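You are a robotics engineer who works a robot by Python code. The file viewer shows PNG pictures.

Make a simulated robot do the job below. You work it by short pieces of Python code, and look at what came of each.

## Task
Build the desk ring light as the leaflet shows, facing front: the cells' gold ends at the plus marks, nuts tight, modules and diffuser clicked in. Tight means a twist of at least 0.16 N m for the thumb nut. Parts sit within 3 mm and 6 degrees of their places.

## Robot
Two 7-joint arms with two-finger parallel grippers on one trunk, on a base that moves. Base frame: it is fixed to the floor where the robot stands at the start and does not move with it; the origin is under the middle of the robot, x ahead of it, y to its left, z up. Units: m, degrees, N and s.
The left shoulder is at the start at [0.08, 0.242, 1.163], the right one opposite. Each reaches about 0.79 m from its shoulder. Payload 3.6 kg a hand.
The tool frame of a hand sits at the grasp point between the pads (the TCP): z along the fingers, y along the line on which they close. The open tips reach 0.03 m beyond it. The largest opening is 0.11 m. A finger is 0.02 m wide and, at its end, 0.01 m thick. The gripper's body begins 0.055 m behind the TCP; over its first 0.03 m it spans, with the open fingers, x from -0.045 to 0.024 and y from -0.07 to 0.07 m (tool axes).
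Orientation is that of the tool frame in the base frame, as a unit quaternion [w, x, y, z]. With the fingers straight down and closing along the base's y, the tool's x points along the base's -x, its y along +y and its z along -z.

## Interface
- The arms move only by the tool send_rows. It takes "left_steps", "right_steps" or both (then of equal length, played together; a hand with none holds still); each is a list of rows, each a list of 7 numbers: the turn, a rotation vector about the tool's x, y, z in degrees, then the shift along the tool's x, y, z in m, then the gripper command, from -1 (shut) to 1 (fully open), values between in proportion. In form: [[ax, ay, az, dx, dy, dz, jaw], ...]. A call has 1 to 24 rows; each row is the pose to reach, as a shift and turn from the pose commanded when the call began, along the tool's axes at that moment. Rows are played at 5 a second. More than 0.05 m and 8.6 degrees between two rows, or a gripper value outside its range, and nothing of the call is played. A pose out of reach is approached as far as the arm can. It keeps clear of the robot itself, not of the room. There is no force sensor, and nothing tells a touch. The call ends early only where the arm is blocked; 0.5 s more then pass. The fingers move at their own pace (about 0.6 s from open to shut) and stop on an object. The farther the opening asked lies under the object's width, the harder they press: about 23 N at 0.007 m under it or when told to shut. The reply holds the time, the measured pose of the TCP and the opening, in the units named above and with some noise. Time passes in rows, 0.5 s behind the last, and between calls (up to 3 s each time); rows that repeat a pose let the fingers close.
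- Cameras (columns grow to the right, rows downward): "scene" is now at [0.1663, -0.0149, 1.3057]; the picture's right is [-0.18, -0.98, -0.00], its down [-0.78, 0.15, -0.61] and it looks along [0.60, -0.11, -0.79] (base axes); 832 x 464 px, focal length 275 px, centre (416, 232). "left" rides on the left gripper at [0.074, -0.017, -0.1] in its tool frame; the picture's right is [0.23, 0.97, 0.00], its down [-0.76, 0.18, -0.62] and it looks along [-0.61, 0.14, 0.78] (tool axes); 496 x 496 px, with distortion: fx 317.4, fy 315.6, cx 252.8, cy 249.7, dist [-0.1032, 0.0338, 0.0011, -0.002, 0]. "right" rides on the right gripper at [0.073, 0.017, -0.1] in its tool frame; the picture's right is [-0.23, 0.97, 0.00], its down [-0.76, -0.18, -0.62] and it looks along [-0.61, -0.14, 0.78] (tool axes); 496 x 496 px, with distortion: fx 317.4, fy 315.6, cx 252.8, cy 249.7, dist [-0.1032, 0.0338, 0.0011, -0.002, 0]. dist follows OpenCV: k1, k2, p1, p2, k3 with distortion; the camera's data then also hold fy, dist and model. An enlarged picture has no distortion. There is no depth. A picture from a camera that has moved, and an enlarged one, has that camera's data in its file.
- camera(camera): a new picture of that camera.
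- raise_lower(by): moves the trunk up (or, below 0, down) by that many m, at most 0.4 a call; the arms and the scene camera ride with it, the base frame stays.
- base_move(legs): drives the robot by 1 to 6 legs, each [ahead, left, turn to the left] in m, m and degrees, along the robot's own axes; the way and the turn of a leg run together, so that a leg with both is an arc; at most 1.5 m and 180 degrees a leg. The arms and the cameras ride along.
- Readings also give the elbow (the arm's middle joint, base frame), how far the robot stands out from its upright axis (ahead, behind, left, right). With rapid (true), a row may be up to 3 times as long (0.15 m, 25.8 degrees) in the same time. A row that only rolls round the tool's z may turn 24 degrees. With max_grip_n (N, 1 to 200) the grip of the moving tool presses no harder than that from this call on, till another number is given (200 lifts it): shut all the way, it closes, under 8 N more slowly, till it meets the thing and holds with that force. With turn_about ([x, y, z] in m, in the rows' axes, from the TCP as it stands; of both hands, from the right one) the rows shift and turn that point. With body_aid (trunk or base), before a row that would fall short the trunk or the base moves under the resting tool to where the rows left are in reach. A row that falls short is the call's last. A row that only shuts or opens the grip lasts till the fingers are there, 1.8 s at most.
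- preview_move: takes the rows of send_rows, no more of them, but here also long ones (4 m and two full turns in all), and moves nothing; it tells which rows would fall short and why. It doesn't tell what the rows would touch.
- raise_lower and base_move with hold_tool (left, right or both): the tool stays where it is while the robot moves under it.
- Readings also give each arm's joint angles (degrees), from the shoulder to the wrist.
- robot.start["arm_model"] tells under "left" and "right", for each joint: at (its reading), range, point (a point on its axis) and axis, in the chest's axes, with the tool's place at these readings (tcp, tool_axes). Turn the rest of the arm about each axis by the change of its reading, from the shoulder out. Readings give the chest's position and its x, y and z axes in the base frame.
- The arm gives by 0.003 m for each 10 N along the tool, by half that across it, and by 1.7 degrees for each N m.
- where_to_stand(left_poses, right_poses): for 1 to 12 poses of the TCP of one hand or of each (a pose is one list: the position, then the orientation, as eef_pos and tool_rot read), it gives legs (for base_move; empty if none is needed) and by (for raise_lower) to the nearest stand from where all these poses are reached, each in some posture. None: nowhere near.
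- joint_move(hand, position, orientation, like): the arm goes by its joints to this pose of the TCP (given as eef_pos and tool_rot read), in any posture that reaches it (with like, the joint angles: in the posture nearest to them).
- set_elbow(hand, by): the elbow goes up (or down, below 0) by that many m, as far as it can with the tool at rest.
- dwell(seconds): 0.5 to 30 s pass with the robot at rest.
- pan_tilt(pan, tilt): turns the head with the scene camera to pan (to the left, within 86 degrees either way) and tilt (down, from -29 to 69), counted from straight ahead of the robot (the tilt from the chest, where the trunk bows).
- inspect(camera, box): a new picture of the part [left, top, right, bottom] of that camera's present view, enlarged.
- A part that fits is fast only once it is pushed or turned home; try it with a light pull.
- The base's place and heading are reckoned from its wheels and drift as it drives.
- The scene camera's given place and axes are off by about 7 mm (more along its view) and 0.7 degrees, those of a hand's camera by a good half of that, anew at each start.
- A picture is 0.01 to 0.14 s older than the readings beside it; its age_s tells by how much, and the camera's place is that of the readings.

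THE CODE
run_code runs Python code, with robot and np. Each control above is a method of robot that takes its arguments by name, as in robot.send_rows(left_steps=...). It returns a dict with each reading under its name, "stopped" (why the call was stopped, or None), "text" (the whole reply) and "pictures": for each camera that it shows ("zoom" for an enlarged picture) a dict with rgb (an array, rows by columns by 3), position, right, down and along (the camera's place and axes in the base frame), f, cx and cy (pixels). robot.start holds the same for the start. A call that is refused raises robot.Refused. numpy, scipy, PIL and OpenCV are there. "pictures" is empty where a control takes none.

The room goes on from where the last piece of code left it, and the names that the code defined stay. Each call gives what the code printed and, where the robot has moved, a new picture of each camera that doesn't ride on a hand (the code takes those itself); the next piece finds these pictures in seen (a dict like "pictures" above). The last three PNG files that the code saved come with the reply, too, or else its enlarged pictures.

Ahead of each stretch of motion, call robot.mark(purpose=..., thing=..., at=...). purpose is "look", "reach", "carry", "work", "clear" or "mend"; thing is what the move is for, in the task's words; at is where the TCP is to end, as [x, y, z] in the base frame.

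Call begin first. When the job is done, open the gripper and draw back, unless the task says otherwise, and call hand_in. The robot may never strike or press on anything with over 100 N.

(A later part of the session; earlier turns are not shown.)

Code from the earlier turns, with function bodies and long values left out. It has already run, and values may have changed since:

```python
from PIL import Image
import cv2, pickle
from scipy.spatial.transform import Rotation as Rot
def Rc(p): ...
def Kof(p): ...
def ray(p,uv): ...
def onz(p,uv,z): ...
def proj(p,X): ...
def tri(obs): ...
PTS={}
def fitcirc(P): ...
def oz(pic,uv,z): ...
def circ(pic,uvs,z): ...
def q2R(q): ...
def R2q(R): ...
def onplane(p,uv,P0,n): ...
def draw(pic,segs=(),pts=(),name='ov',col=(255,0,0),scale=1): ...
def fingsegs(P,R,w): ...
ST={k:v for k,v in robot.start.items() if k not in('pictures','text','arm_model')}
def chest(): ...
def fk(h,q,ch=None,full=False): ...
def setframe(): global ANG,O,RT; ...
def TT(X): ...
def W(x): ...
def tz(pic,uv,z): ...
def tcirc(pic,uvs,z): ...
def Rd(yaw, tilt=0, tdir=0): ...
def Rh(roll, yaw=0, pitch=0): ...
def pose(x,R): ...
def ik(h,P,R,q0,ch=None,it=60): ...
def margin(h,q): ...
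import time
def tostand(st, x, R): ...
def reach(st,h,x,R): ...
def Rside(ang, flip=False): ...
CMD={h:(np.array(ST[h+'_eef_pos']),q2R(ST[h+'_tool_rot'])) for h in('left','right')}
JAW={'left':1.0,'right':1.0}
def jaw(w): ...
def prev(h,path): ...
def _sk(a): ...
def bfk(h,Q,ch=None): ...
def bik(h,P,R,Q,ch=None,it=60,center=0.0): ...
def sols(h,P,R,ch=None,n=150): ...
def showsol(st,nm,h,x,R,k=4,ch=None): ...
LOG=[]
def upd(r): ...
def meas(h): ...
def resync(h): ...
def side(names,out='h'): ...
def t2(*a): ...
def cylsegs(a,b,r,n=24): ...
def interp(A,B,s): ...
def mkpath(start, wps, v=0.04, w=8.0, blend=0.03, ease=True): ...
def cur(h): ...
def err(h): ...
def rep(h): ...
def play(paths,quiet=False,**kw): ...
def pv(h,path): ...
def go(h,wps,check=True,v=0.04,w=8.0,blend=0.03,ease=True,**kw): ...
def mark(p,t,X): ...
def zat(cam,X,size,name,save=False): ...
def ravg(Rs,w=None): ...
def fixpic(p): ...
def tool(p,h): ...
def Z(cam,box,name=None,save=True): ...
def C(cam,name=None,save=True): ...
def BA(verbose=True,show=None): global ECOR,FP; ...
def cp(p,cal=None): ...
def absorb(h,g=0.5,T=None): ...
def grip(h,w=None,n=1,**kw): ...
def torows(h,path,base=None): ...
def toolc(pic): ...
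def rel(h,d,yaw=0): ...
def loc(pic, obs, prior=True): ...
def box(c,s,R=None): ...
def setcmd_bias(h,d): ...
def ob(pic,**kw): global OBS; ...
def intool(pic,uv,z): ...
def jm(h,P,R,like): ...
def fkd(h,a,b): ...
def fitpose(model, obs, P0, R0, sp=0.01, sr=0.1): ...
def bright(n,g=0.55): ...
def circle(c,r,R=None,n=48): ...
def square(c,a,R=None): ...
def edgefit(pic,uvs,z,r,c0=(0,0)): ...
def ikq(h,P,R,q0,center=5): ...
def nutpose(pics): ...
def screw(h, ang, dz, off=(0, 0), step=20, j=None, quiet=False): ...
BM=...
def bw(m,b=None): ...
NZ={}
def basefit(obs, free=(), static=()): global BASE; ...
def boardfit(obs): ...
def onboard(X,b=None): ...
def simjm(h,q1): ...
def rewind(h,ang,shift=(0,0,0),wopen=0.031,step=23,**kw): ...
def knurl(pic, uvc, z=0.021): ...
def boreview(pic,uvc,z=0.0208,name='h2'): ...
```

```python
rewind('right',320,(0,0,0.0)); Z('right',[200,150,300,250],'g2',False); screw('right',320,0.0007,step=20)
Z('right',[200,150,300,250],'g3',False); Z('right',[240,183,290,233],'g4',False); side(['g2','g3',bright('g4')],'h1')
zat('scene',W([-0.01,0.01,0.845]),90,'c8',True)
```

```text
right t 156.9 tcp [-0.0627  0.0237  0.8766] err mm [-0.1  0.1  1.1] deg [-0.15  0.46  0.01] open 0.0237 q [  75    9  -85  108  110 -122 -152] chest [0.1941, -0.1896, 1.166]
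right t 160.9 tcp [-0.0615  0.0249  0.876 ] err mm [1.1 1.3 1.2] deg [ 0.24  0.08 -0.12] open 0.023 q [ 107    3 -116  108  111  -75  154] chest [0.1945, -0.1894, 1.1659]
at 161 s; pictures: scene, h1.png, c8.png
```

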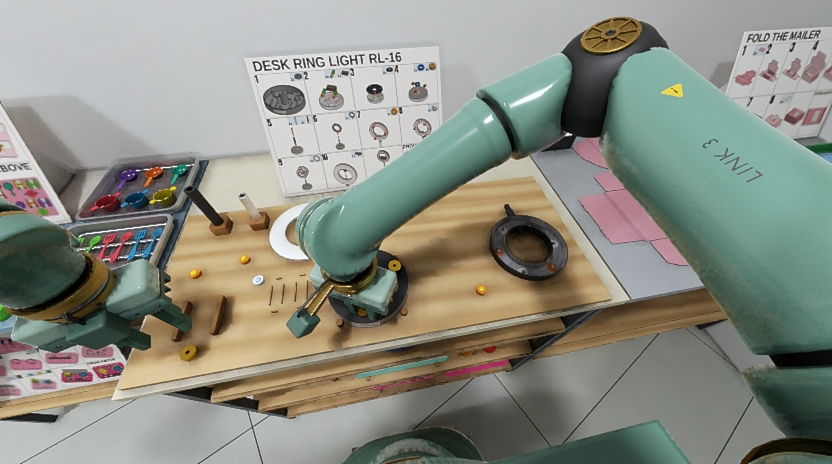

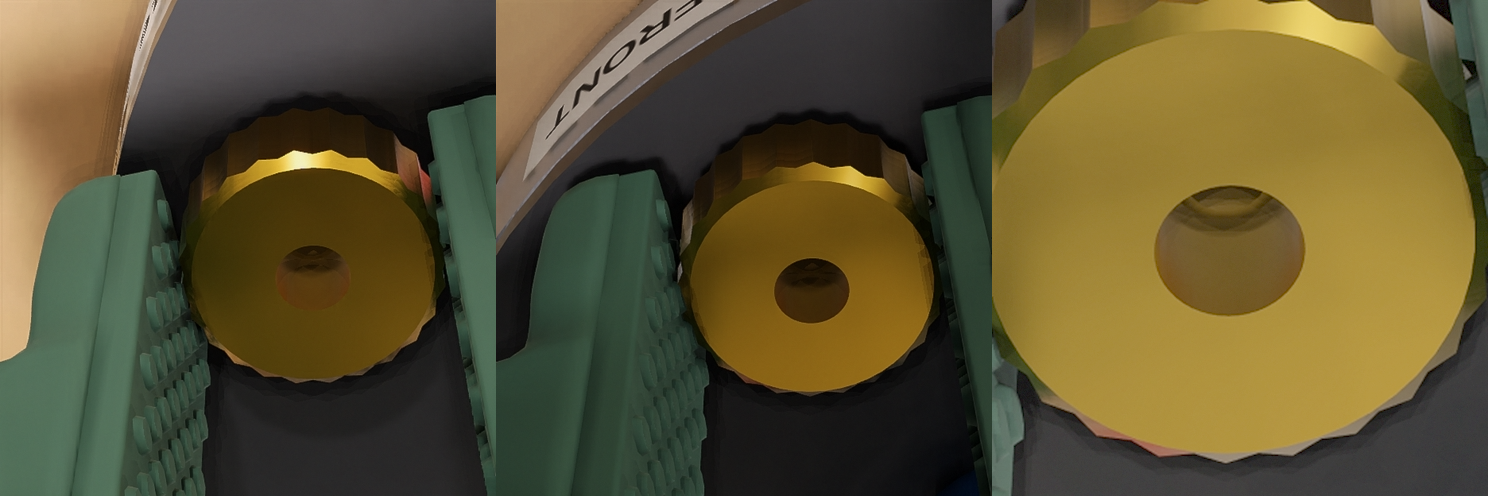

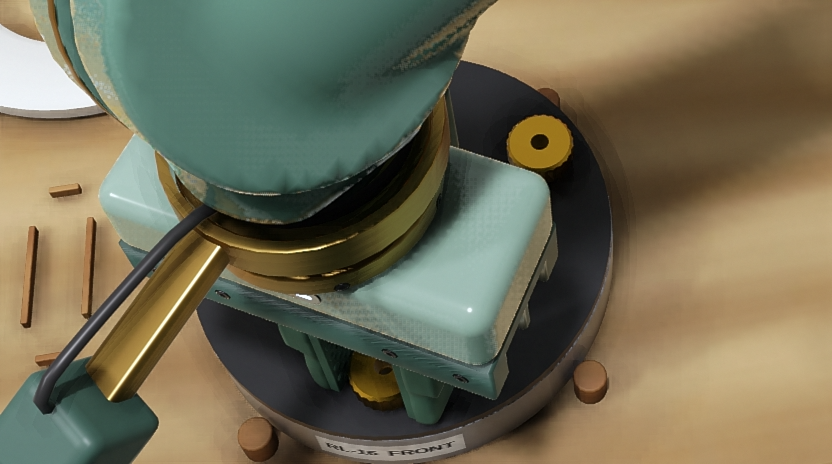

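```python
boreview('g4',(238,251))
rewind('right',37,(0,0,0.0003),max_grip_n=200); Z('right',[200,150,300,250],'g2',False); zat('right',bw(BM['L']),84,'e1')
screw('right',22,0.0,step=6)
Z('right',[200,150,300,250],'g3',False); zat('right',bw(BM['L']),84,'e3'); side(['g2','g3','e1','e3'],'h1')
Z('scene',[300,240,440,330],'c9',False)
```

```text
depth -> far edge of the top disc / of the chamfer: [(6, [243.0, 220.0], [247.0, 227.0]), (6.5, [243.0, 215.0], [247.0, 222.0]), (7, [243.0, 209.0], [247.0, 216.0]), (7.5, [243.0, 204.0], [246.0, 211.0]), (8, [242.0, 198.0], [246.0, 205.0]), (9, [242.0, 188.0], [245.0, 195.0])]
crop origin 158 171 scale 6
right t 163.3 tcp [-0.0614  0.0244  0.8761] err mm [1.1 0.8 1. ] deg [0.16 0.38 0.23] open 0.0227 q [ 104    5 -112  108  110  -80  118] chest [0.1945, -0.1893, 1.166]
right t 164.6 tcp [-0.0619  0.0251  0.876 ] err mm [0.6 1.5 0.9] deg [0.23 0.11 0.47] open 0.0227 q [ 106    4 -114  108  110  -77  139] chest [0.194, -0.1893, 1.1663]
at 165 s; pictures: scene, h2.png, h1.png
```

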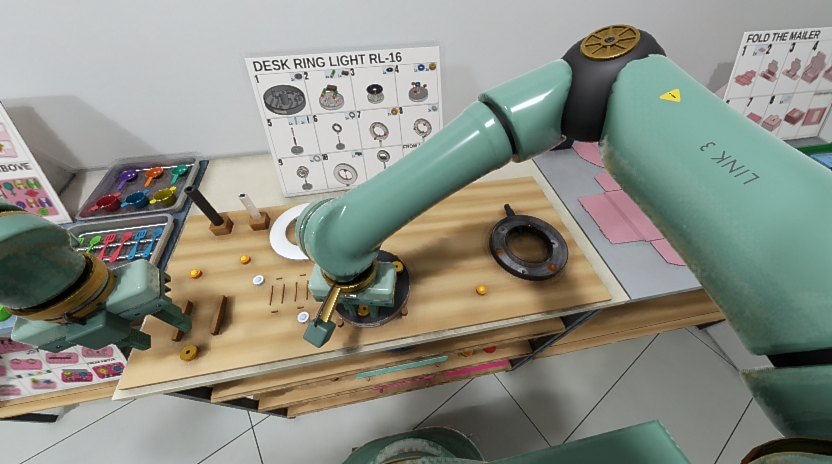

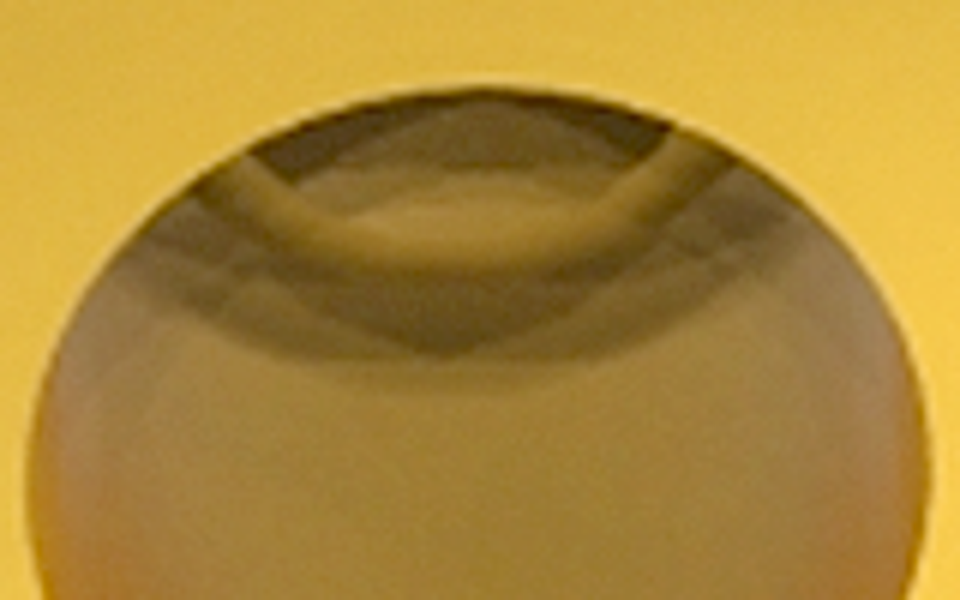

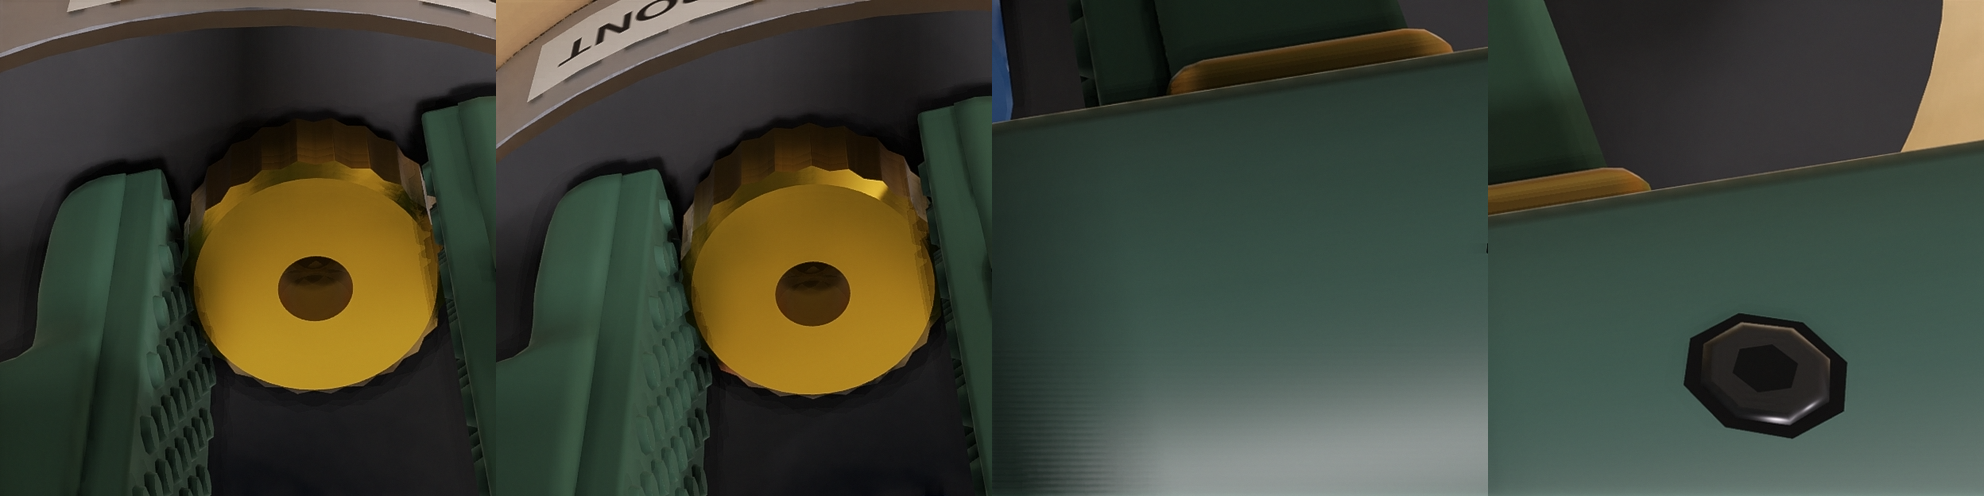

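```python
Image.fromarray(np.vstack([knurl('g2',(315.5,288)),knurl('g3',(317,293.5))])).save('h1.png')
def imrot(h,a,b,zs=0.8127):
    # yaw and shift of the hand between two full pictures of its camera, from the board's texture
    pa,pb=cp(a),cp(b); ga,gb=[cv2.cvtColor(x['rgb'],cv2.COLOR_RGB2GRAY) for x in(pa,pb)]
    m=np.zeros_like(ga); m[:250]=255; m[140:,170:380]=0
    f=cv2.goodFeaturesToTrack(ga,80,0.03,8,mask=m); g,s,e=cv2.calcOpticalFlowPyrLK(ga,gb,f,None,winSize=(15,15)); s=s[:,0]>0
    A=np.array([onz(pa,u,zs)[:2] for u in f[s,0]]);B=np.array([onz(pa,u,zs)[:2] for u in g[s,0]])
    M,inl=cv2.estimateAffinePartial2D(A*1000,B*1000,ransacReprojThreshold=0.3); return -np.degrees(np.arctan2(M[1,0],M[0,0])),int(inl.sum())
C('right','ra',False); j0=ST['right_joint angles']
mark('clear','thumb nut',rel('right',[0,0,0.05])[0])
grip('right',0.032)
C('right','rb',False); print(imrot('right','ra','rb'),j0,ST['right_joint angles']); side(['ra','rb'],'h2')
```

```text
right t 165.2 tcp [-0.0633  0.0239  0.8754] err mm [-0.7  0.3  0.3] deg [-0.11  0.23 -0.  ] open 0.0315 q [ 106    4 -115  108  111  -77  139] chest [0.195, -0.1893, 1.1664]
(np.float64(-0.5324933598592927), 22) [106.3, 4.0, -114.5, 108.3, 110.4, -76.6, 138.9] [106.3, 4.0, -114.7, 108.2, 110.7, -76.7, 139.3]
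at 165 s; pictures: scene, h1.png, h2.png
```

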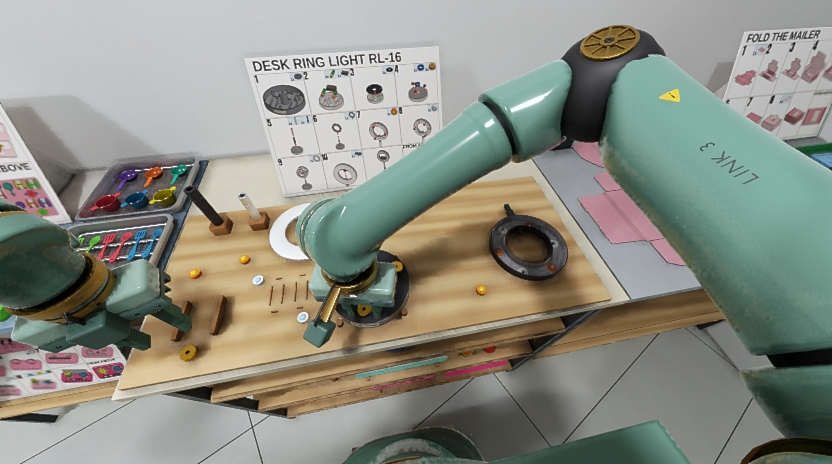

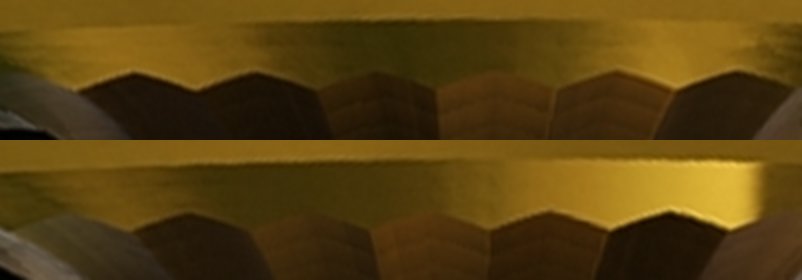

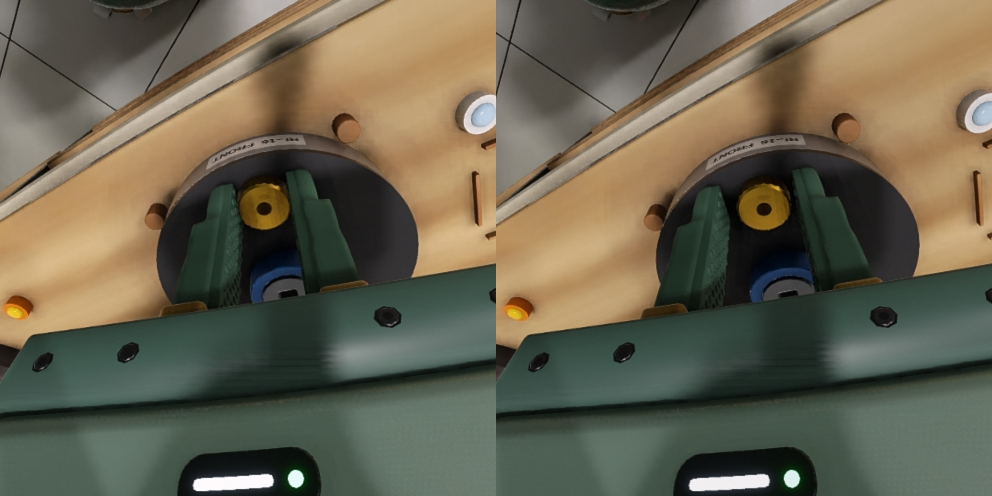

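```python
CH0=(np.array(robot.start['chest position']),np.array(robot.start['chest axes']).T)
RC0=np.array([-0.007,0.014,1.124])
def Rins(theta,inward=True):
    a=np.radians(theta); r=np.array([0,-np.sin(a),np.cos(a)]); x=-r if inward else r; z=np.array([1.,0,0]); return RT@np.array([x,np.cross(z,x),z]).T
def rad(theta): a=np.radians(theta); return np.array([0,-np.sin(a),np.cos(a)])
def best(st,h,x,R,n=60):
    P,Rr=tostand(st,x,R); s=sols(h,P,Rr,CH0,n); return s
t0=time.time()
for st in[(-0.53,0.014,0)]:
    for nm,h,x,R in[('o1','left',[0.104,0.261,.845],Rd(0)),('o2','left',[0.086,0.35,.845],Rd(0)),('dif','left',[0.095,0.138,.845],Rd(90)),
      ('ins0','left',RC0+[-0.04,0,0],Rh(0)),('ins11','left',RC0+rad(-30)*.064+[-0.07,0,0],Rins(-30)),('ins3','left',RC0+rad(90)*.064+[-0.07,0,0],Rins(90)),('ins7','left',RC0+rad(210)*.064+[-0.07,0,0],Rins(210)),
      ('ring','right',[-0.035,-0.326,.845],Rd(90)),('ring','right',[-0.035,-0.326,.845],Rd(-90)),('mnt1','right',RC0+[-0.02,0,0.09],Rins(-90,False)),('mnt2','right',RC0+[-0.02,0,0.09],Rins(90,False)),
      ('hold45','right',RC0+[0,-0.021,0.093],Rside(45)),('hold45f','right',RC0+[0,-0.021,0.093],Rside(45,True)),('hold60','right',RC0+rad(60)*0.1,Rside(60)),('hold60f','right',RC0+rad(60)*0.1,Rside(60,True))]:
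        s=best(st,h,x,R); print(nm,h)
        for q,m,e in s[:3]: print('    ',q.round().astype(int),round(m),e.round(2))
print(time.time()-t0)
```

```text
o1 left
     [ 85  24 -86  50 110 -96  55] 47 [0.37 0.34 1.09]
     [  67   15  -35   50   78 -121   56] 38 [0.35 0.3  1.02]
     [ 63  -3   8  50 126 129 130] 20 [0.35 0.23 1.  ]
o2 left
     [ 84  36 -86  55 111 -94  47] 53 [0.34 0.4  1.09]
     [  65   26  -35   55   85 -121   51] 43 [0.33 0.36 1.02]
     [ 60   4  14  55 122 133 117] 27 [0.34 0.27 0.99]
dif left
     [  89   11  -97   48 -118   91  -79] 34 [0.39 0.27 1.1 ]
     [  65   -4  -21   48   60 -126  153] 19 [0.35 0.21 1.01]
     [ 86  11 -89  48 110 -96 156] 16 [0.38 0.27 1.09]
ins0 left
     [  51    1  -61  126   -2 -117  -95] 18 [0.3  0.22 0.94]
     [ 55   3 -64 126 100 121   8] 18 [0.31 0.23 0.95]
     [ 125    3 -117  126   79 -143    3] 18 [0.37 0.23 1.28]
ins11 left
     [  52   -3  -54  136    7 -128  108] 8 [0.3  0.2  0.95]
     [  58    0  -57  136   94  136 -163] 8 [0.32 0.22 0.97]
     [ 138    8 -114  136   87 -139 -146] 8 [0.33 0.26 1.35]
ins3 left
     [  59   -7  -72  118    6 -132   12] 16 [0.32 0.17 0.97]
     [ 56  -8 -71 118  89 129  94] 15 [0.31 0.17 0.96]
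ins7 left
     [  39    9  -64  133  -13 -110 -125] 11 [0.24 0.26 0.9 ]
     [ 37   8 -63 133  97 107 -16] 11 [0.24 0.26 0.89]
     [ 126   -4 -130  133  139  156   49] 8 [0.36 0.19 1.29]
ring right
     [  61   55  -60   96  104 -108  -20] 48 [ 0.24 -0.48  1.05]
     [  90   58 -101   96 -122   86  105] 42 [ 0.27 -0.49  1.13]
     [ 37  30 -12  96 149 156  38] 8 [ 0.23 -0.39  0.93]
ring right
     [  91   58 -102   96 -122   85  -75] 42 [ 0.27 -0.49  1.13]
     [  91   58 -102   96  108  -85  154] 18 [ 0.27 -0.49  1.13]
     [  37   31  -13   96  152  154 -140] 10 [ 0.23 -0.4   0.93]
mnt1 right
     [ 111   12  -89  122   68 -142 -121] 22 [ 0.38 -0.28  1.23]
     [ 72   1 -58 122 107 134 -91] 22 [ 0.36 -0.22  1.03]
     [  53  -15  -45  122   -3 -112  153] 8 [ 0.3  -0.14  0.96]
mnt2 right
     [  69   -1  -56  122   21 -131    2] 22 [ 0.36 -0.21  1.02]
     [ 113   12  -91  122   69 -141   60] 22 [ 0.38 -0.28  1.23]
     [ 72   0 -58 122 107 133  89] 22 [ 0.36 -0.22  1.03]
hold45 right
     [114  28 -77  83 -81  86 -57] 51 [ 0.36 -0.37  1.24]
     [  88    9  -28   82  135 -133 -154] 18 [ 0.39 -0.28  1.13]
     [ 152   17 -139   82 -155  -65  126] 8 [ 0.28 -0.31  1.39]
hold45f right
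     [115  28 -78  83 -80  85 123] 49 [ 0.36 -0.37  1.24]
     [  95   18  -44   82  137 -113   14] 27 [ 0.38 -0.32  1.16]
     [ 152   17 -139   82 -155  -65  -53] 8 [ 0.28 -0.31  1.39]
hold60 right
     [102  44 -74  93 -67  73 -65] 51 [ 0.32 -0.44  1.18]
     [  69   10   -8   93  137 -137 -158] 14 [ 0.36 -0.29  1.03]
     [100  44 -71  93 151 -74 157] 13 [ 0.32 -0.44  1.17]
hold60f right
     [108  45 -82  93 -60  69 112] 51 [ 0.32 -0.44  1.2 ]
     [  77   29  -32   93  137 -103    1] 27 [ 0.35 -0.38  1.08]
     [ 144   34 -138   93 -154  -58  -71] 9 [ 0.29 -0.4   1.34]
5.499778985977173
at 165 s; pictures: none, as the robot has not moved
```

```python
P0,R0=CMD['right']; wt=W([0.06,-0.39,0.96]); mark('clear','thumb nut',wt)
go('right',[(P0+[0,0,0.05],Rd(-12),jaw(0.032),0.025),(W([-0.02,-0.12,0.96]),Rd(25),jaw(0.04)),(wt,Rd(90),jaw(0.046))],blend=0.03)
zat('scene',W([-0.01,0.01,0.845]),78,'c6',True)
zat('left',PTS['n1'],84,'g3'); side(['g3'])
```

```text
right t 169.0 tcp [ 0.0603 -0.3902  0.9607] err mm [ 0.3 -0.2  0.7] deg [0.21 0.27 0.11] open 0.0456 q [ 100   67  -92   99  124 -107  -24] chest [0.1956, -0.1897, 1.1658]
at 169 s; pictures: scene, c6.png, h.png
```

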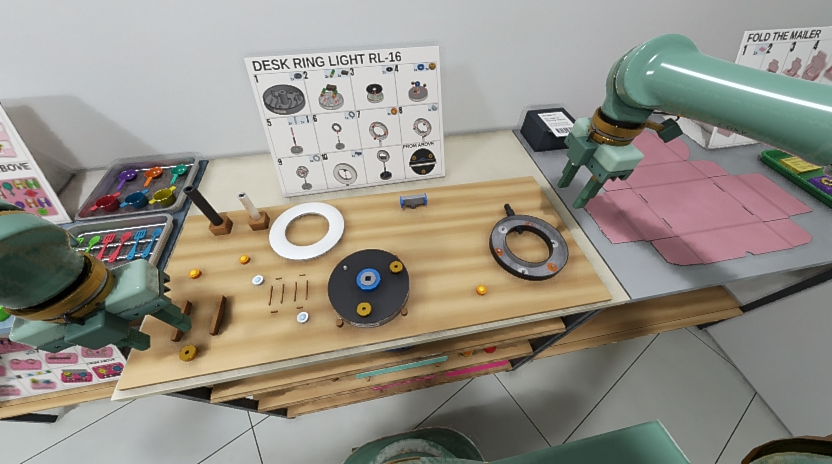

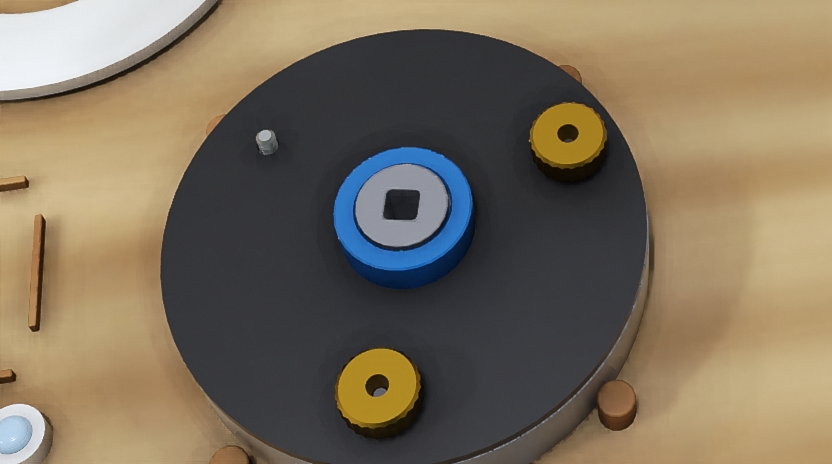

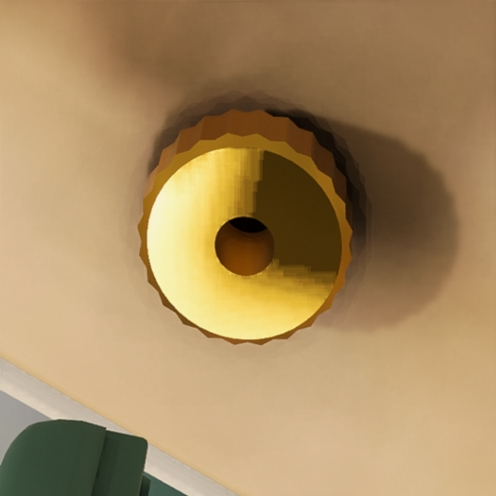

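```python
NZ['nF']=0.8545
for it in range(2): basefit([('c6','sq',(402,205)),('c6','L',(265,136)),('c6','nF',(377,385)),('c6','nR',(568,133))],['nF','nR'],[('c6','pegFR',(618,398)),('c6','w1',(15,434))])
C('left','l2',False)
print([tz('l2',u,0.826) for u in[(204,80),(220,84),(287,131),(302,141)]],TT(PTS['n1']))
loc('g3',dict(n1=(244,246))); print(TT(toolc('g3')[0]),TT(CMD['left'][0]))
sL=bw(BM['L']); print(TT(sL))
for y in(280,265,0,-45): print(y,ikq('left',sL+[0,0,0.03],Rd(y),[94,12,-102,100,-126,93,-118+y])[0].round())
```

```text
nF top z 0.85469 +- 0.75
nR top z 0.85501 +- 0.7
base [-7.45 13.16] yaw -12.24 res [-0.3 -0.   0.2  0.3  0.3 -0.1 -0.8  0.1  1.6 -0.7 -1.   0.5]
nF top z 0.85465 +- 0.76
nR top z 0.85517 +- 0.7
base [-7.47 13.04] yaw -12.35 res [-0.2  0.   0.6  0.1  0.1 -0.  -0.6  0.   1.4 -0.8 -1.3  0.7]
[array([-0.0443,  0.349 ,  0.826 ]), array([-0.0413,  0.3401,  0.826 ]), array([-0.0427,  0.2912,  0.826 ]), array([-0.0426,  0.2794,  0.826 ])] [-0.0707  0.315   0.8251]
loc ('left', 169.0) [0.2  0.74 0.25] [-0.04  0.01  0.  ] res [0.1 0.3]
[-0.0651  0.3007  0.9258] [-0.0653  0.3006  0.9251]
[0.0303 0.0544 0.8477]
280 [  89.   22.  -94.  100. -133.  101.  149.]
265 [  93.   21. -100.  100. -127.   95.  137.]
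0 [  98.   20. -105.  100. -121.   89. -125.]
-45 [ 109.   16. -119.  100. -106.   74. -164.]
at 169 s; pictures: none, as the robot has not moved
```

```python
absorb('left',0.8,toolc('g3'))
tg=PTS['n1']+[0,0,0.0212]; mark('reach','thumb nut',tg)
path=mkpath(cur('left'),[(tg+[0,0,0.035],Rd(200),jaw(0.034),0.03),(tg,Rd(200),jaw(0.034),0.016)]); P,R,j=path[-1]
play({'left':path+[(P,R,j),(P,R,-1.0)]})
assert 0.02<ST['left_opening']<0.026
hv=sL+[0,0,0.0338+0.004]
mark('carry','thumb nut',hv)
go('left',[(tg+[0,0,0.06],Rd(203),-1,0.028),(hv+[0,0,0.028],Rd(277),-1),(hv,Rd(280),-1,0.012)],blend=0.025)
Z('left',[195,150,295,250],'g2',False); C('left','r2',False); zat('left',bw(BM['sq']),84,'e1'); zat('left',PTS['w1'],84,'e2'); side(['g2','r2','e1','e2'])
zat('scene',W([-0.01,0.01,0.845]),78,'c7',True)
```

```text
left t 170.8 tcp [-0.0699  0.316   0.8457] err mm [ 0.7  1.  -0.6] deg [-0.22 -0.07  0.29] open 0.0226 q [  86   74 -103  129 -135   86   54] chest [0.1945, -0.1882, 1.1686]
left t 174.1 tcp [0.0318 0.054  0.8847] err mm [ 1.5 -0.4 -0.8] deg [-0.06 -0.1   0.21] open 0.0226 q [  84   22  -87  101 -140  109  144] chest [0.194, -0.1899, 1.1679]
at 174 s; pictures: scene, h.png, c7.png
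```

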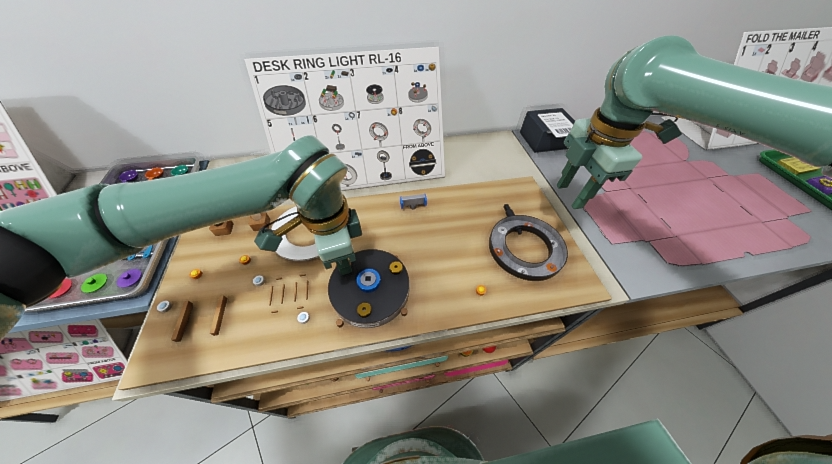

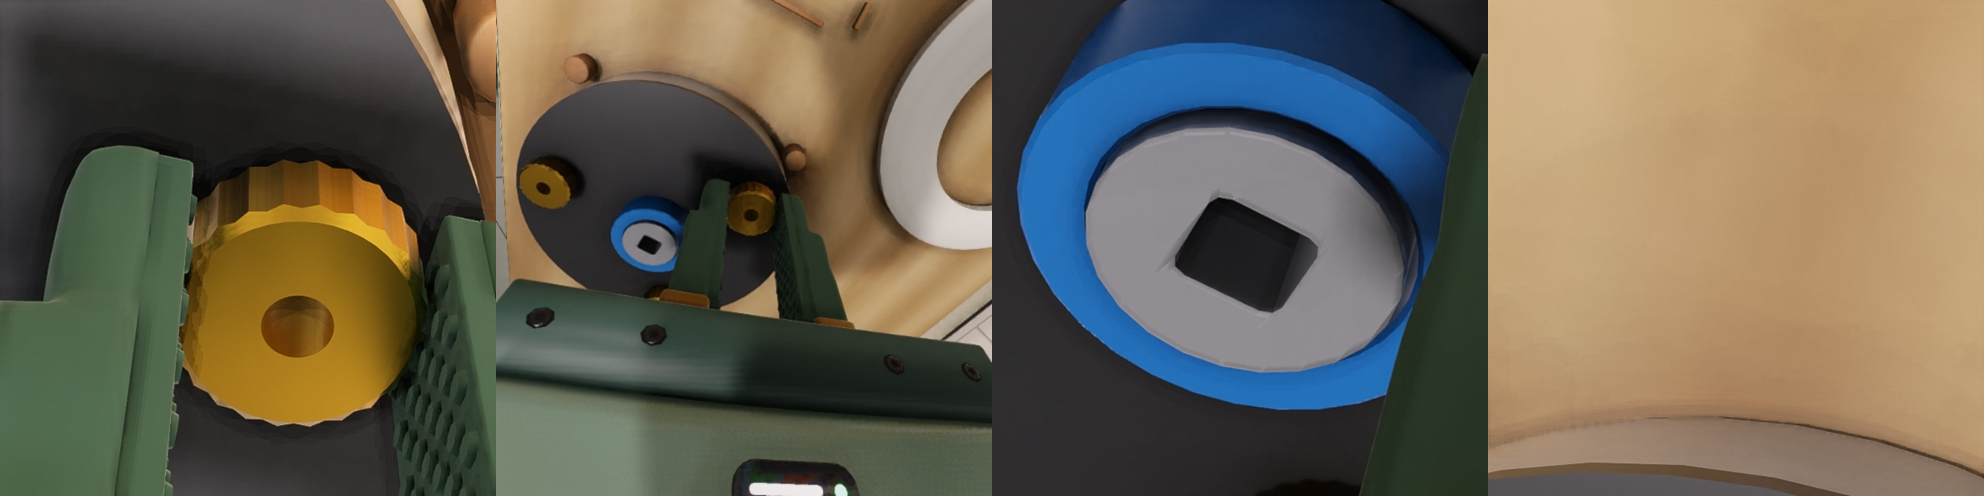

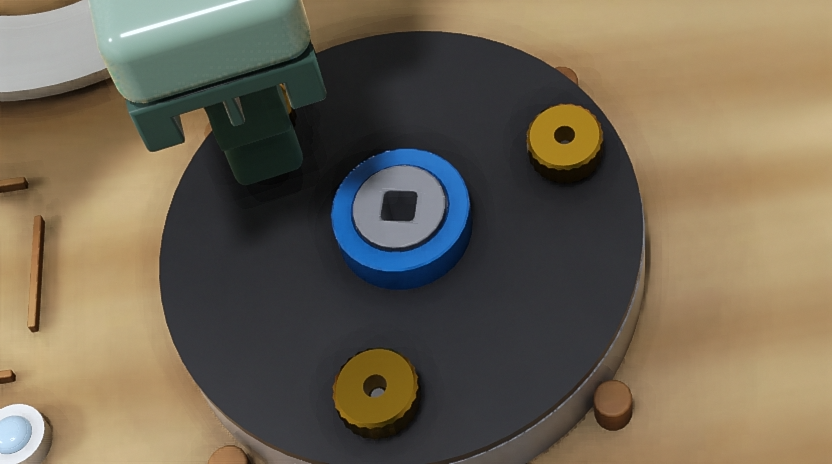

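```python
Z('left',[5,142,89,226],'e3',False); zat('left',PTS['pegFL'],84,'e2'); side(['e3','e2'])
for z in(0.0205,0.0213): print(intool('g2',(297.5,326.5),z))
```

```text
[ 0.0005 -0.0001  0.0205]
[0.     0.     0.0213]
at 174 s; pictures: h.png
```

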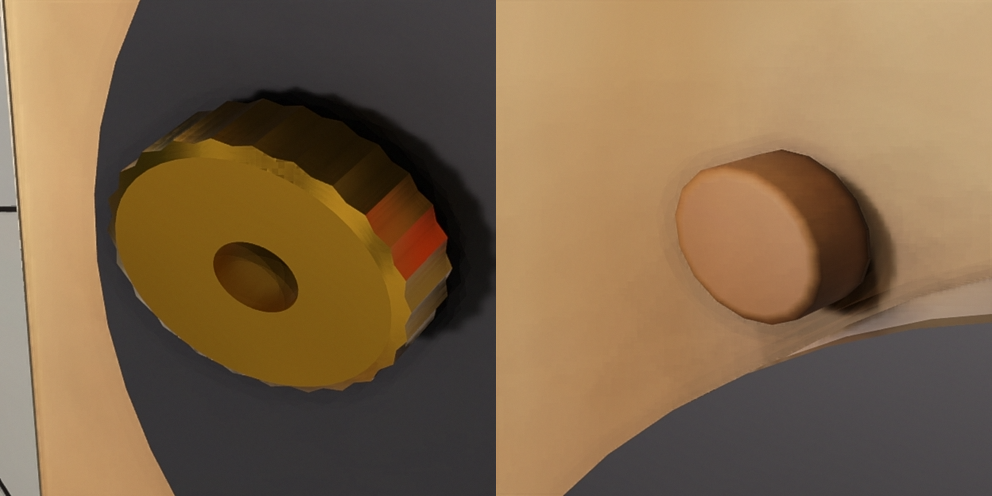

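```python
NZ['nF']=NZ['nR']=0.8546
basefit([('e1','sq',(1246.5-992,254.5)),('e3','nF',(255.5,277)),('c7','sq',(399.5,205.5)),('c7','nF',(374.5,385)),('c7','nR',(564.5,134.5))],[],[('e2','pegFL',(747-496,245)),('c7','pegFR',(614,398.5))])
P,R=toolc('g2'); nb=P+R@[0,0,0.0336]; d=TT(bw(BM['L']))-TT(nb); print('tool',TT(P),'to go',d)
assert np.abs(d[:2]).max()<0.004
A=rel('left',[d[0],d[1],d[2]+0.0022]);B=rel('left',[d[0],d[1],d[2]-0.0008]);Cc=rel('left',[d[0],d[1],d[2]-0.0036])
play({'left':[(*A,-1),(*A,-1),(*B,-1),(*Cc,-1)]}); print(fkd('left',LOG[-2],LOG[-1]))
Z('left',[195,150,295,250],'g3',False); zat('left',bw(BM['sq']),84,'e1'); zat('left',PTS['pegFL'],84,'e2');Z('left',[0,142,84,226],'e3',False); side(['g3','e1','e2','e3'])
```

```text
base [-7.39 12.41] yaw -12.3 res [-0.1 -0.   0.4 -0.2 -0.2  0.4  0.7  0.2 -0.3  0.4 -0.4  0.2 -0.2 -0.8]
tool [0.0316 0.054  0.8858] to go [-0.0014 -0.0001 -0.0044]
left t 175.1 tcp [0.0291 0.0544 0.8796] err mm [0.2 0.1 2.1] deg [-0.03 -0.25  0.21] open 0.0226 q [  83   22  -87  100 -140  108  144] chest [0.1937, -0.1897, 1.168]
[-1.4791 -0.2947 -6.7671]
at 175 s; pictures: scene, h.png
```

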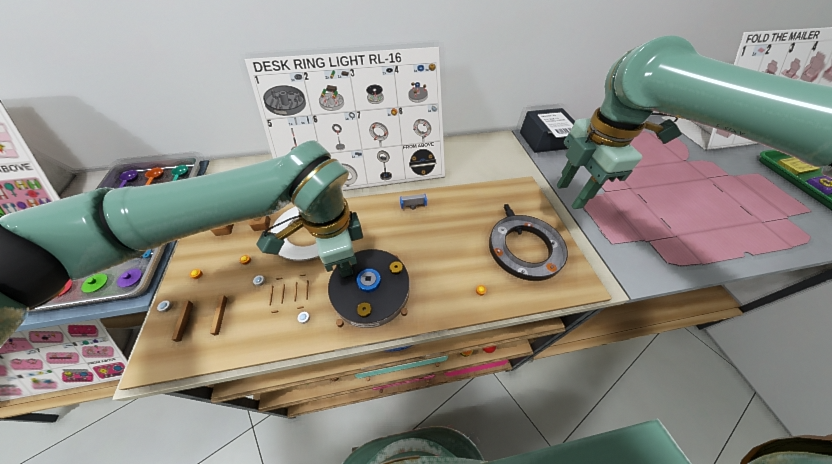

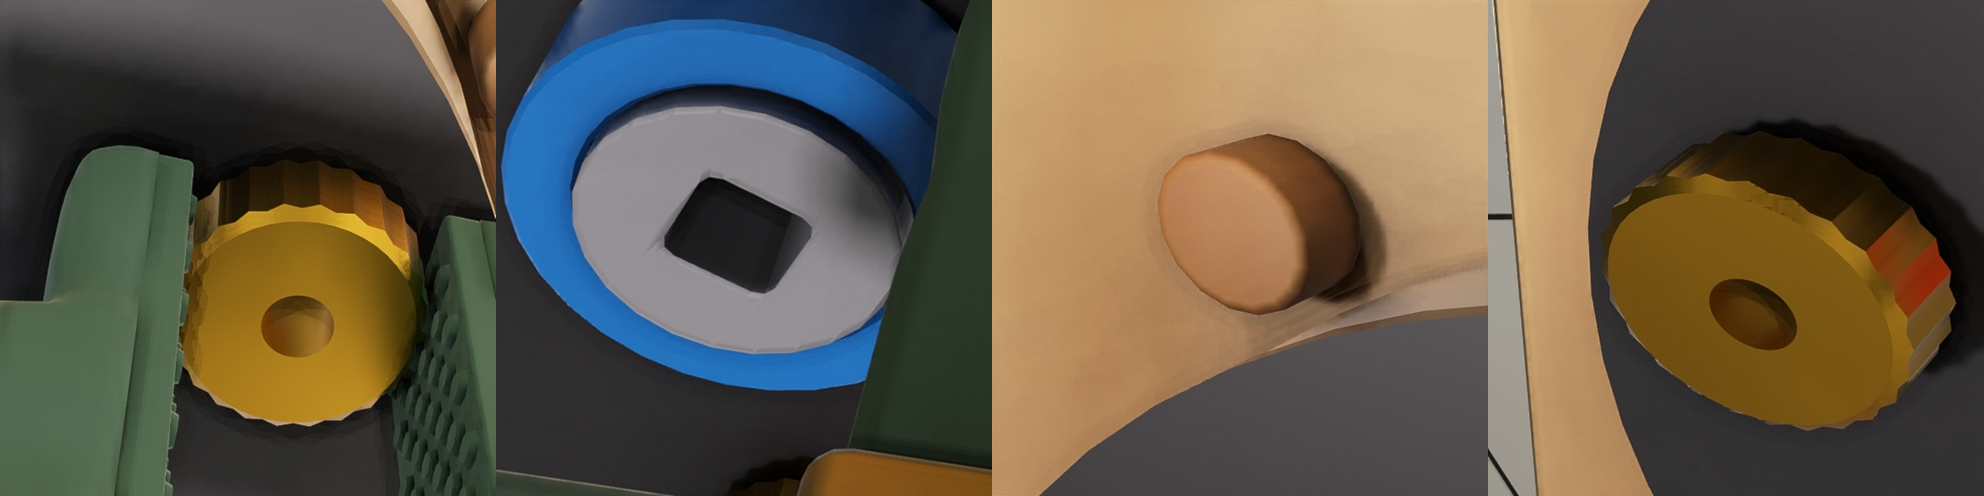

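```python
basefit([('e1','sq',(737.5-496,235)),('e3','nF',(1753-1488,314.5)),('g3','nL',(297.5,326.5))],['nL'],[('e2','pegFL',(1232-992,233))])
assert 0.8578<NZ['nL']<0.860
mark('work','thumb nut',CMD['left'][0])
screw('left',320,0.0,step=23)
rewind('left',320,(0,0,0.0008)); screw('left',320,0.0009,step=23)
rewind('left',320,(0,0,0.0005)); screw('left',320,0.0009,step=23)
Z('left',[230,190,280,240],'g4',False); zat('scene',W([-0.01,0.01,0.845]),78,'c7'); side([bright('g4'),'c7'],'h1')
```

```text
nL top z 0.8587 +- 0.41
base [-7.51 12.29] yaw -12.42 res [ 0.2  0.1 -0.1 -0.  -0.   0.   0.1  0.2]
left t 178.5 tcp [0.0304 0.0533 0.8773] err mm [ 1.5 -1.  -0.2] deg [-0.27 -0.17 -0.12] open 0.0227 q [ 111   15 -122  101 -103   70 -158] chest [0.1941, -0.19, 1.1679]
left t 182.9 tcp [0.0302 0.0538 0.8775] err mm [ 1.3 -0.6 -0.8] deg [-0.06 -0.1   0.29] open 0.0229 q [  84   22  -88  101 -139  107  145] chest [0.194, -0.19, 1.168]
left t 186.4 tcp [0.0295 0.0548 0.8777] err mm [0.6 0.5 0.3] deg [-0.25 -0.06  0.39] open 0.0229 q [ 111   15 -122  100 -102   70 -158] chest [0.1939, -0.1897, 1.168]
left t 191.2 tcp [0.03   0.0545 0.878 ] err mm [1.1 0.2 0.1] deg [-0.16 -0.03 -0.04] open 0.0228 q [  84   22  -89  100 -138  106  145] chest [0.1939, -0.1899, 1.168]
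left t 194.6 tcp [0.0308 0.0548 0.8773] err mm [1.9 0.4 0.3] deg [-0.25 -0.06  0.14] open 0.0224 q [ 111   15 -122  100 -102   70 -158] chest [0.194, -0.19, 1.1679]
at 195 s; pictures: scene, h1.png
```

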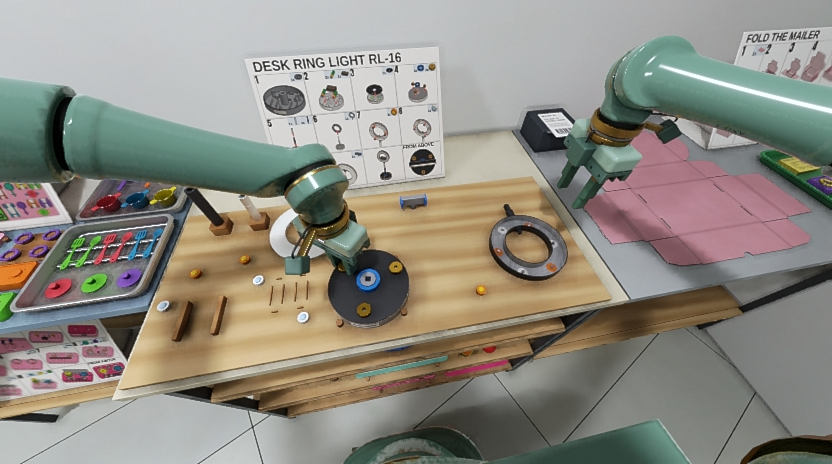

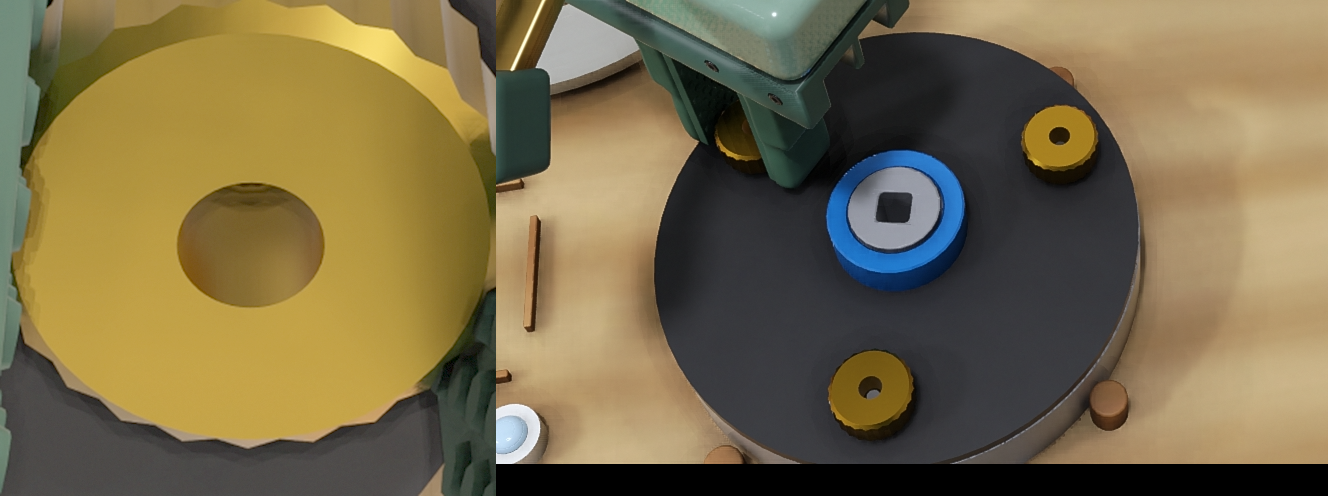

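```python
boreview('g4',(251,245))
rewind('left',320,(0,0,0.0003),max_grip_n=6); screw('left',320,0.0009,step=23)
Z('left',[230,190,280,240],'g5',False); side([bright('g5')],'h1')
```

```text
depth -> far edge of the top disc / of the chamfer: [(6, [240.0, 211.0], [235.0, 217.0]), (6.5, [240.0, 206.0], [235.0, 212.0]), (7, [240.0, 200.0], [235.0, 206.0]), (7.5, [239.0, 195.0], [235.0, 201.0]), (8, [239.0, 189.0], [234.0, 195.0]), (9, [239.0, 178.0], [234.0, 185.0])]
crop origin 171 165 scale 6
left t 200.2 tcp [0.0307 0.0549 0.8772] err mm [ 1.8  0.6 -0.1] deg [ 0.03 -0.16  0.37] open 0.0232 q [  85   22  -89  100 -138  106  146] chest [0.1941, -0.19, 1.1679]
left t 203.6 tcp [0.0299 0.0539 0.8764] err mm [ 1.  -0.5 -0. ] deg [-0.36 -0.04 -0.12] open 0.0232 q [ 111   15 -123  101 -102   69 -158] chest [0.1942, -0.1901, 1.1679]
at 204 s; pictures: scene, h2.png, h1.png
```

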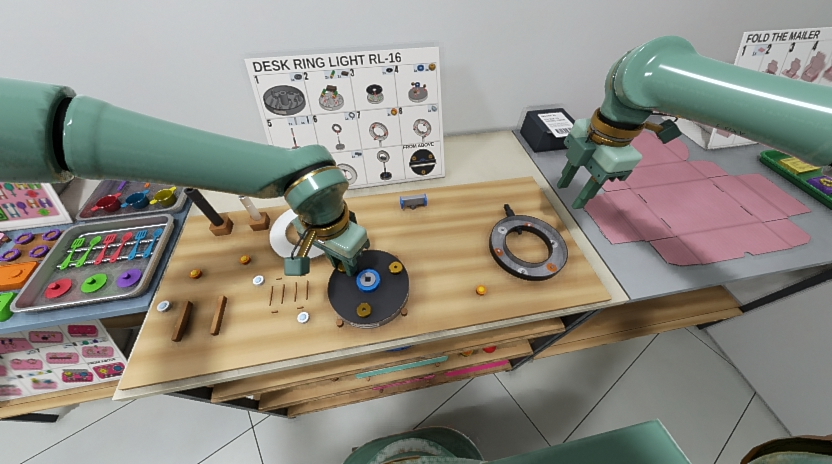

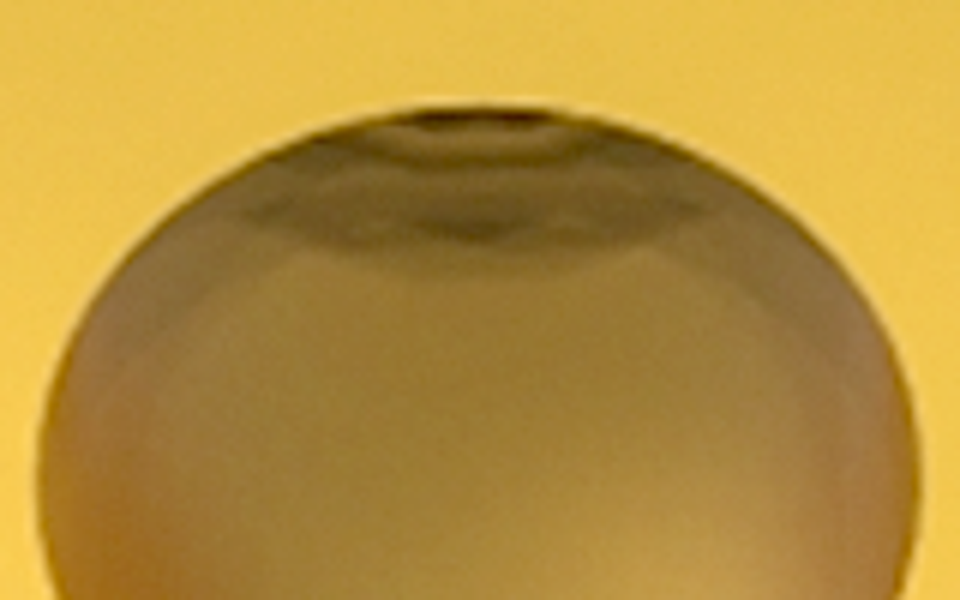

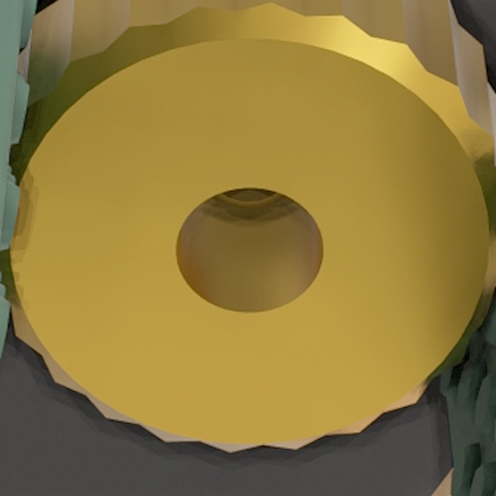

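```python
rewind('left',290,(0.0005,0,0.0)); screw('left',190,0.0004,step=16)
Z('left',[230,190,280,240],'g5',False)
P0,R0=CMD['left']; play({'left':[(P0,R0,-1.0)]},max_grip_n=200)
Z('left',[195,150,295,250],'g2',False)
screw('left',22,0.0,step=6)
Z('left',[195,150,295,250],'g3',False); Z('left',[230,190,280,240],'g6',False); side([bright('g5'),bright('g6'),'g2','g3'],'h1'); C('left','ra',False)
zat('scene',W([-0.01,0.01,0.845]),78,'c7',True)
```

```text
left t 208.2 tcp [0.0292 0.0537 0.877 ] err mm [-0.2 -0.7  0.6] deg [-0.08  0.08  0.19] open 0.0236 q [  88   22  -94  100 -133  101  119] chest [0.1939, -0.19, 1.1679]
left t 211.2 tcp [0.0293 0.0533 0.8768] err mm [-0.1 -1.   0.8] deg [-0.18 -0.14  0.08] open 0.0238 q [ 106   17 -116  100 -110   77  -60] chest [0.194, -0.1899, 1.1679]
left t 211.9 tcp [0.0293 0.0534 0.8768] err mm [-0.1 -0.9  0.8] deg [-0.18 -0.14  0.08] open 0.0229 q [ 106   18 -116  101 -110   77  -60] chest [0.1942, -0.1901, 1.1679]
left t 213.2 tcp [0.0306 0.0549 0.8776] err mm [1.2 0.6 1.6] deg [-0.31  0.1   0.34] open 0.0228 q [ 107   17 -118  100 -108   75  -82] chest [0.194, -0.1902, 1.1679]
at 213 s; pictures: scene, h1.png, c7.png
```

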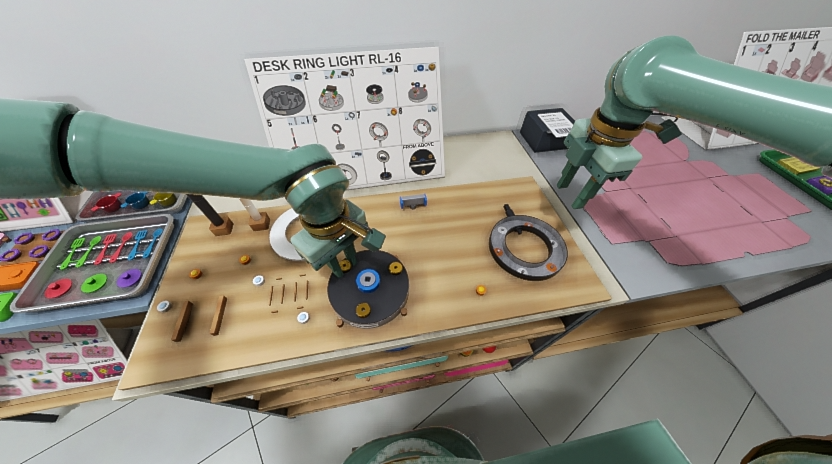

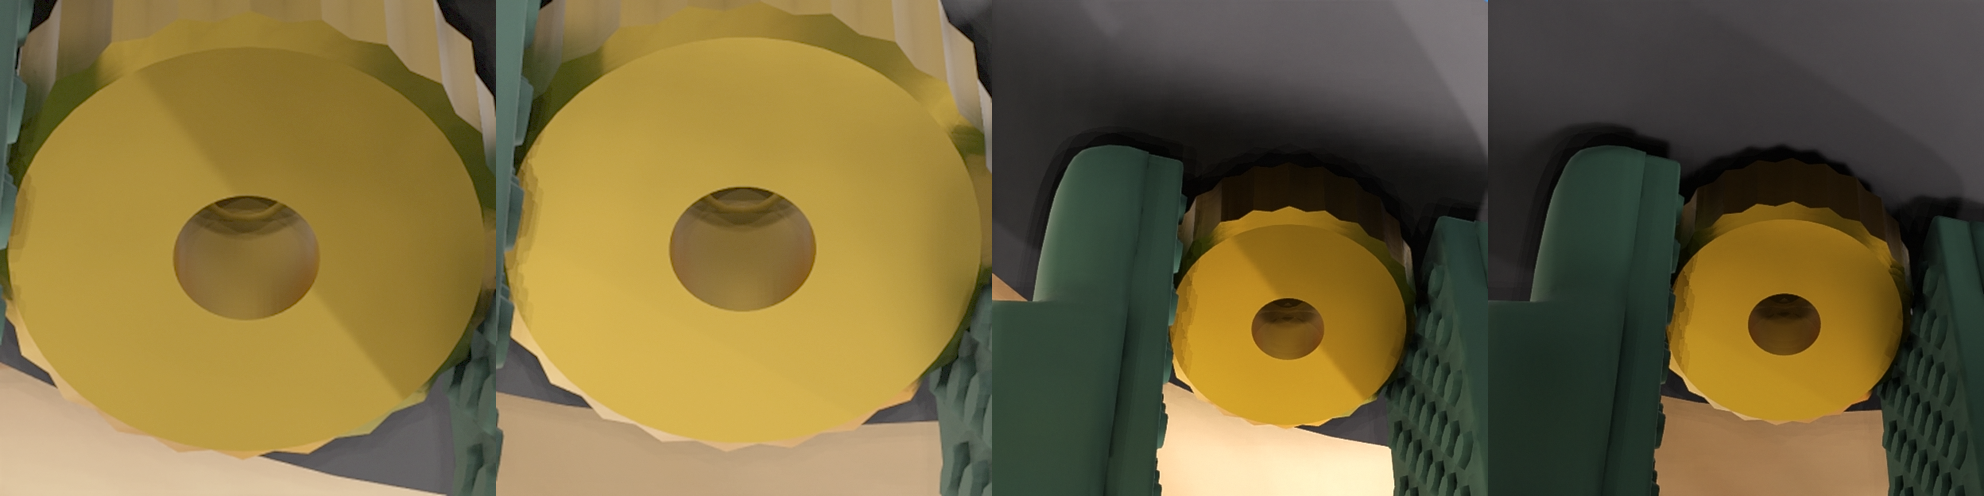

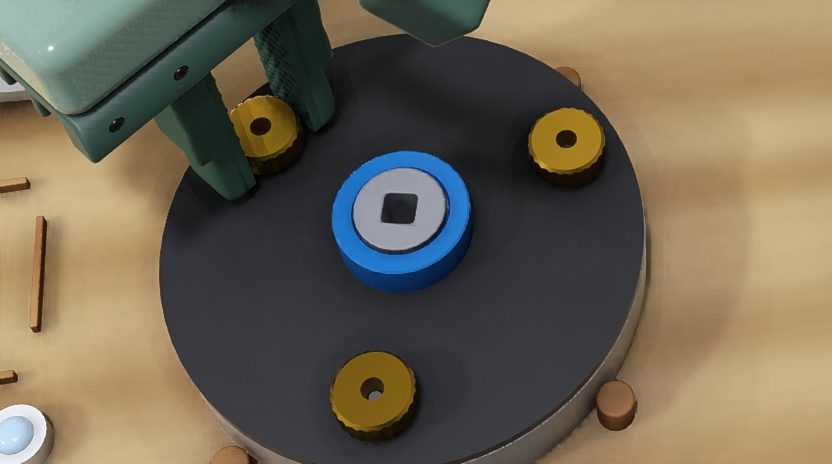

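```python
screw('left',8,0.0,step=4)
Z('left',[195,150,295,250],'g7',False); C('left','ra',False)
Image.fromarray(np.vstack([knurl('g2',(295.5,329)),knurl('g3',(296,324.5)),knurl('g7',(296,323))])).save('h1.png'); side(['g3','g7'],'h2')
```

```text
left t 214.0 tcp [0.0302 0.0548 0.8775] err mm [0.9 0.5 1.5] deg [-0.26  0.02  0.78] open 0.0227 q [ 108   17 -118  100 -107   74  -89] chest [0.1939, -0.1901, 1.168]
at 214 s; pictures: scene, h1.png, h2.png
```

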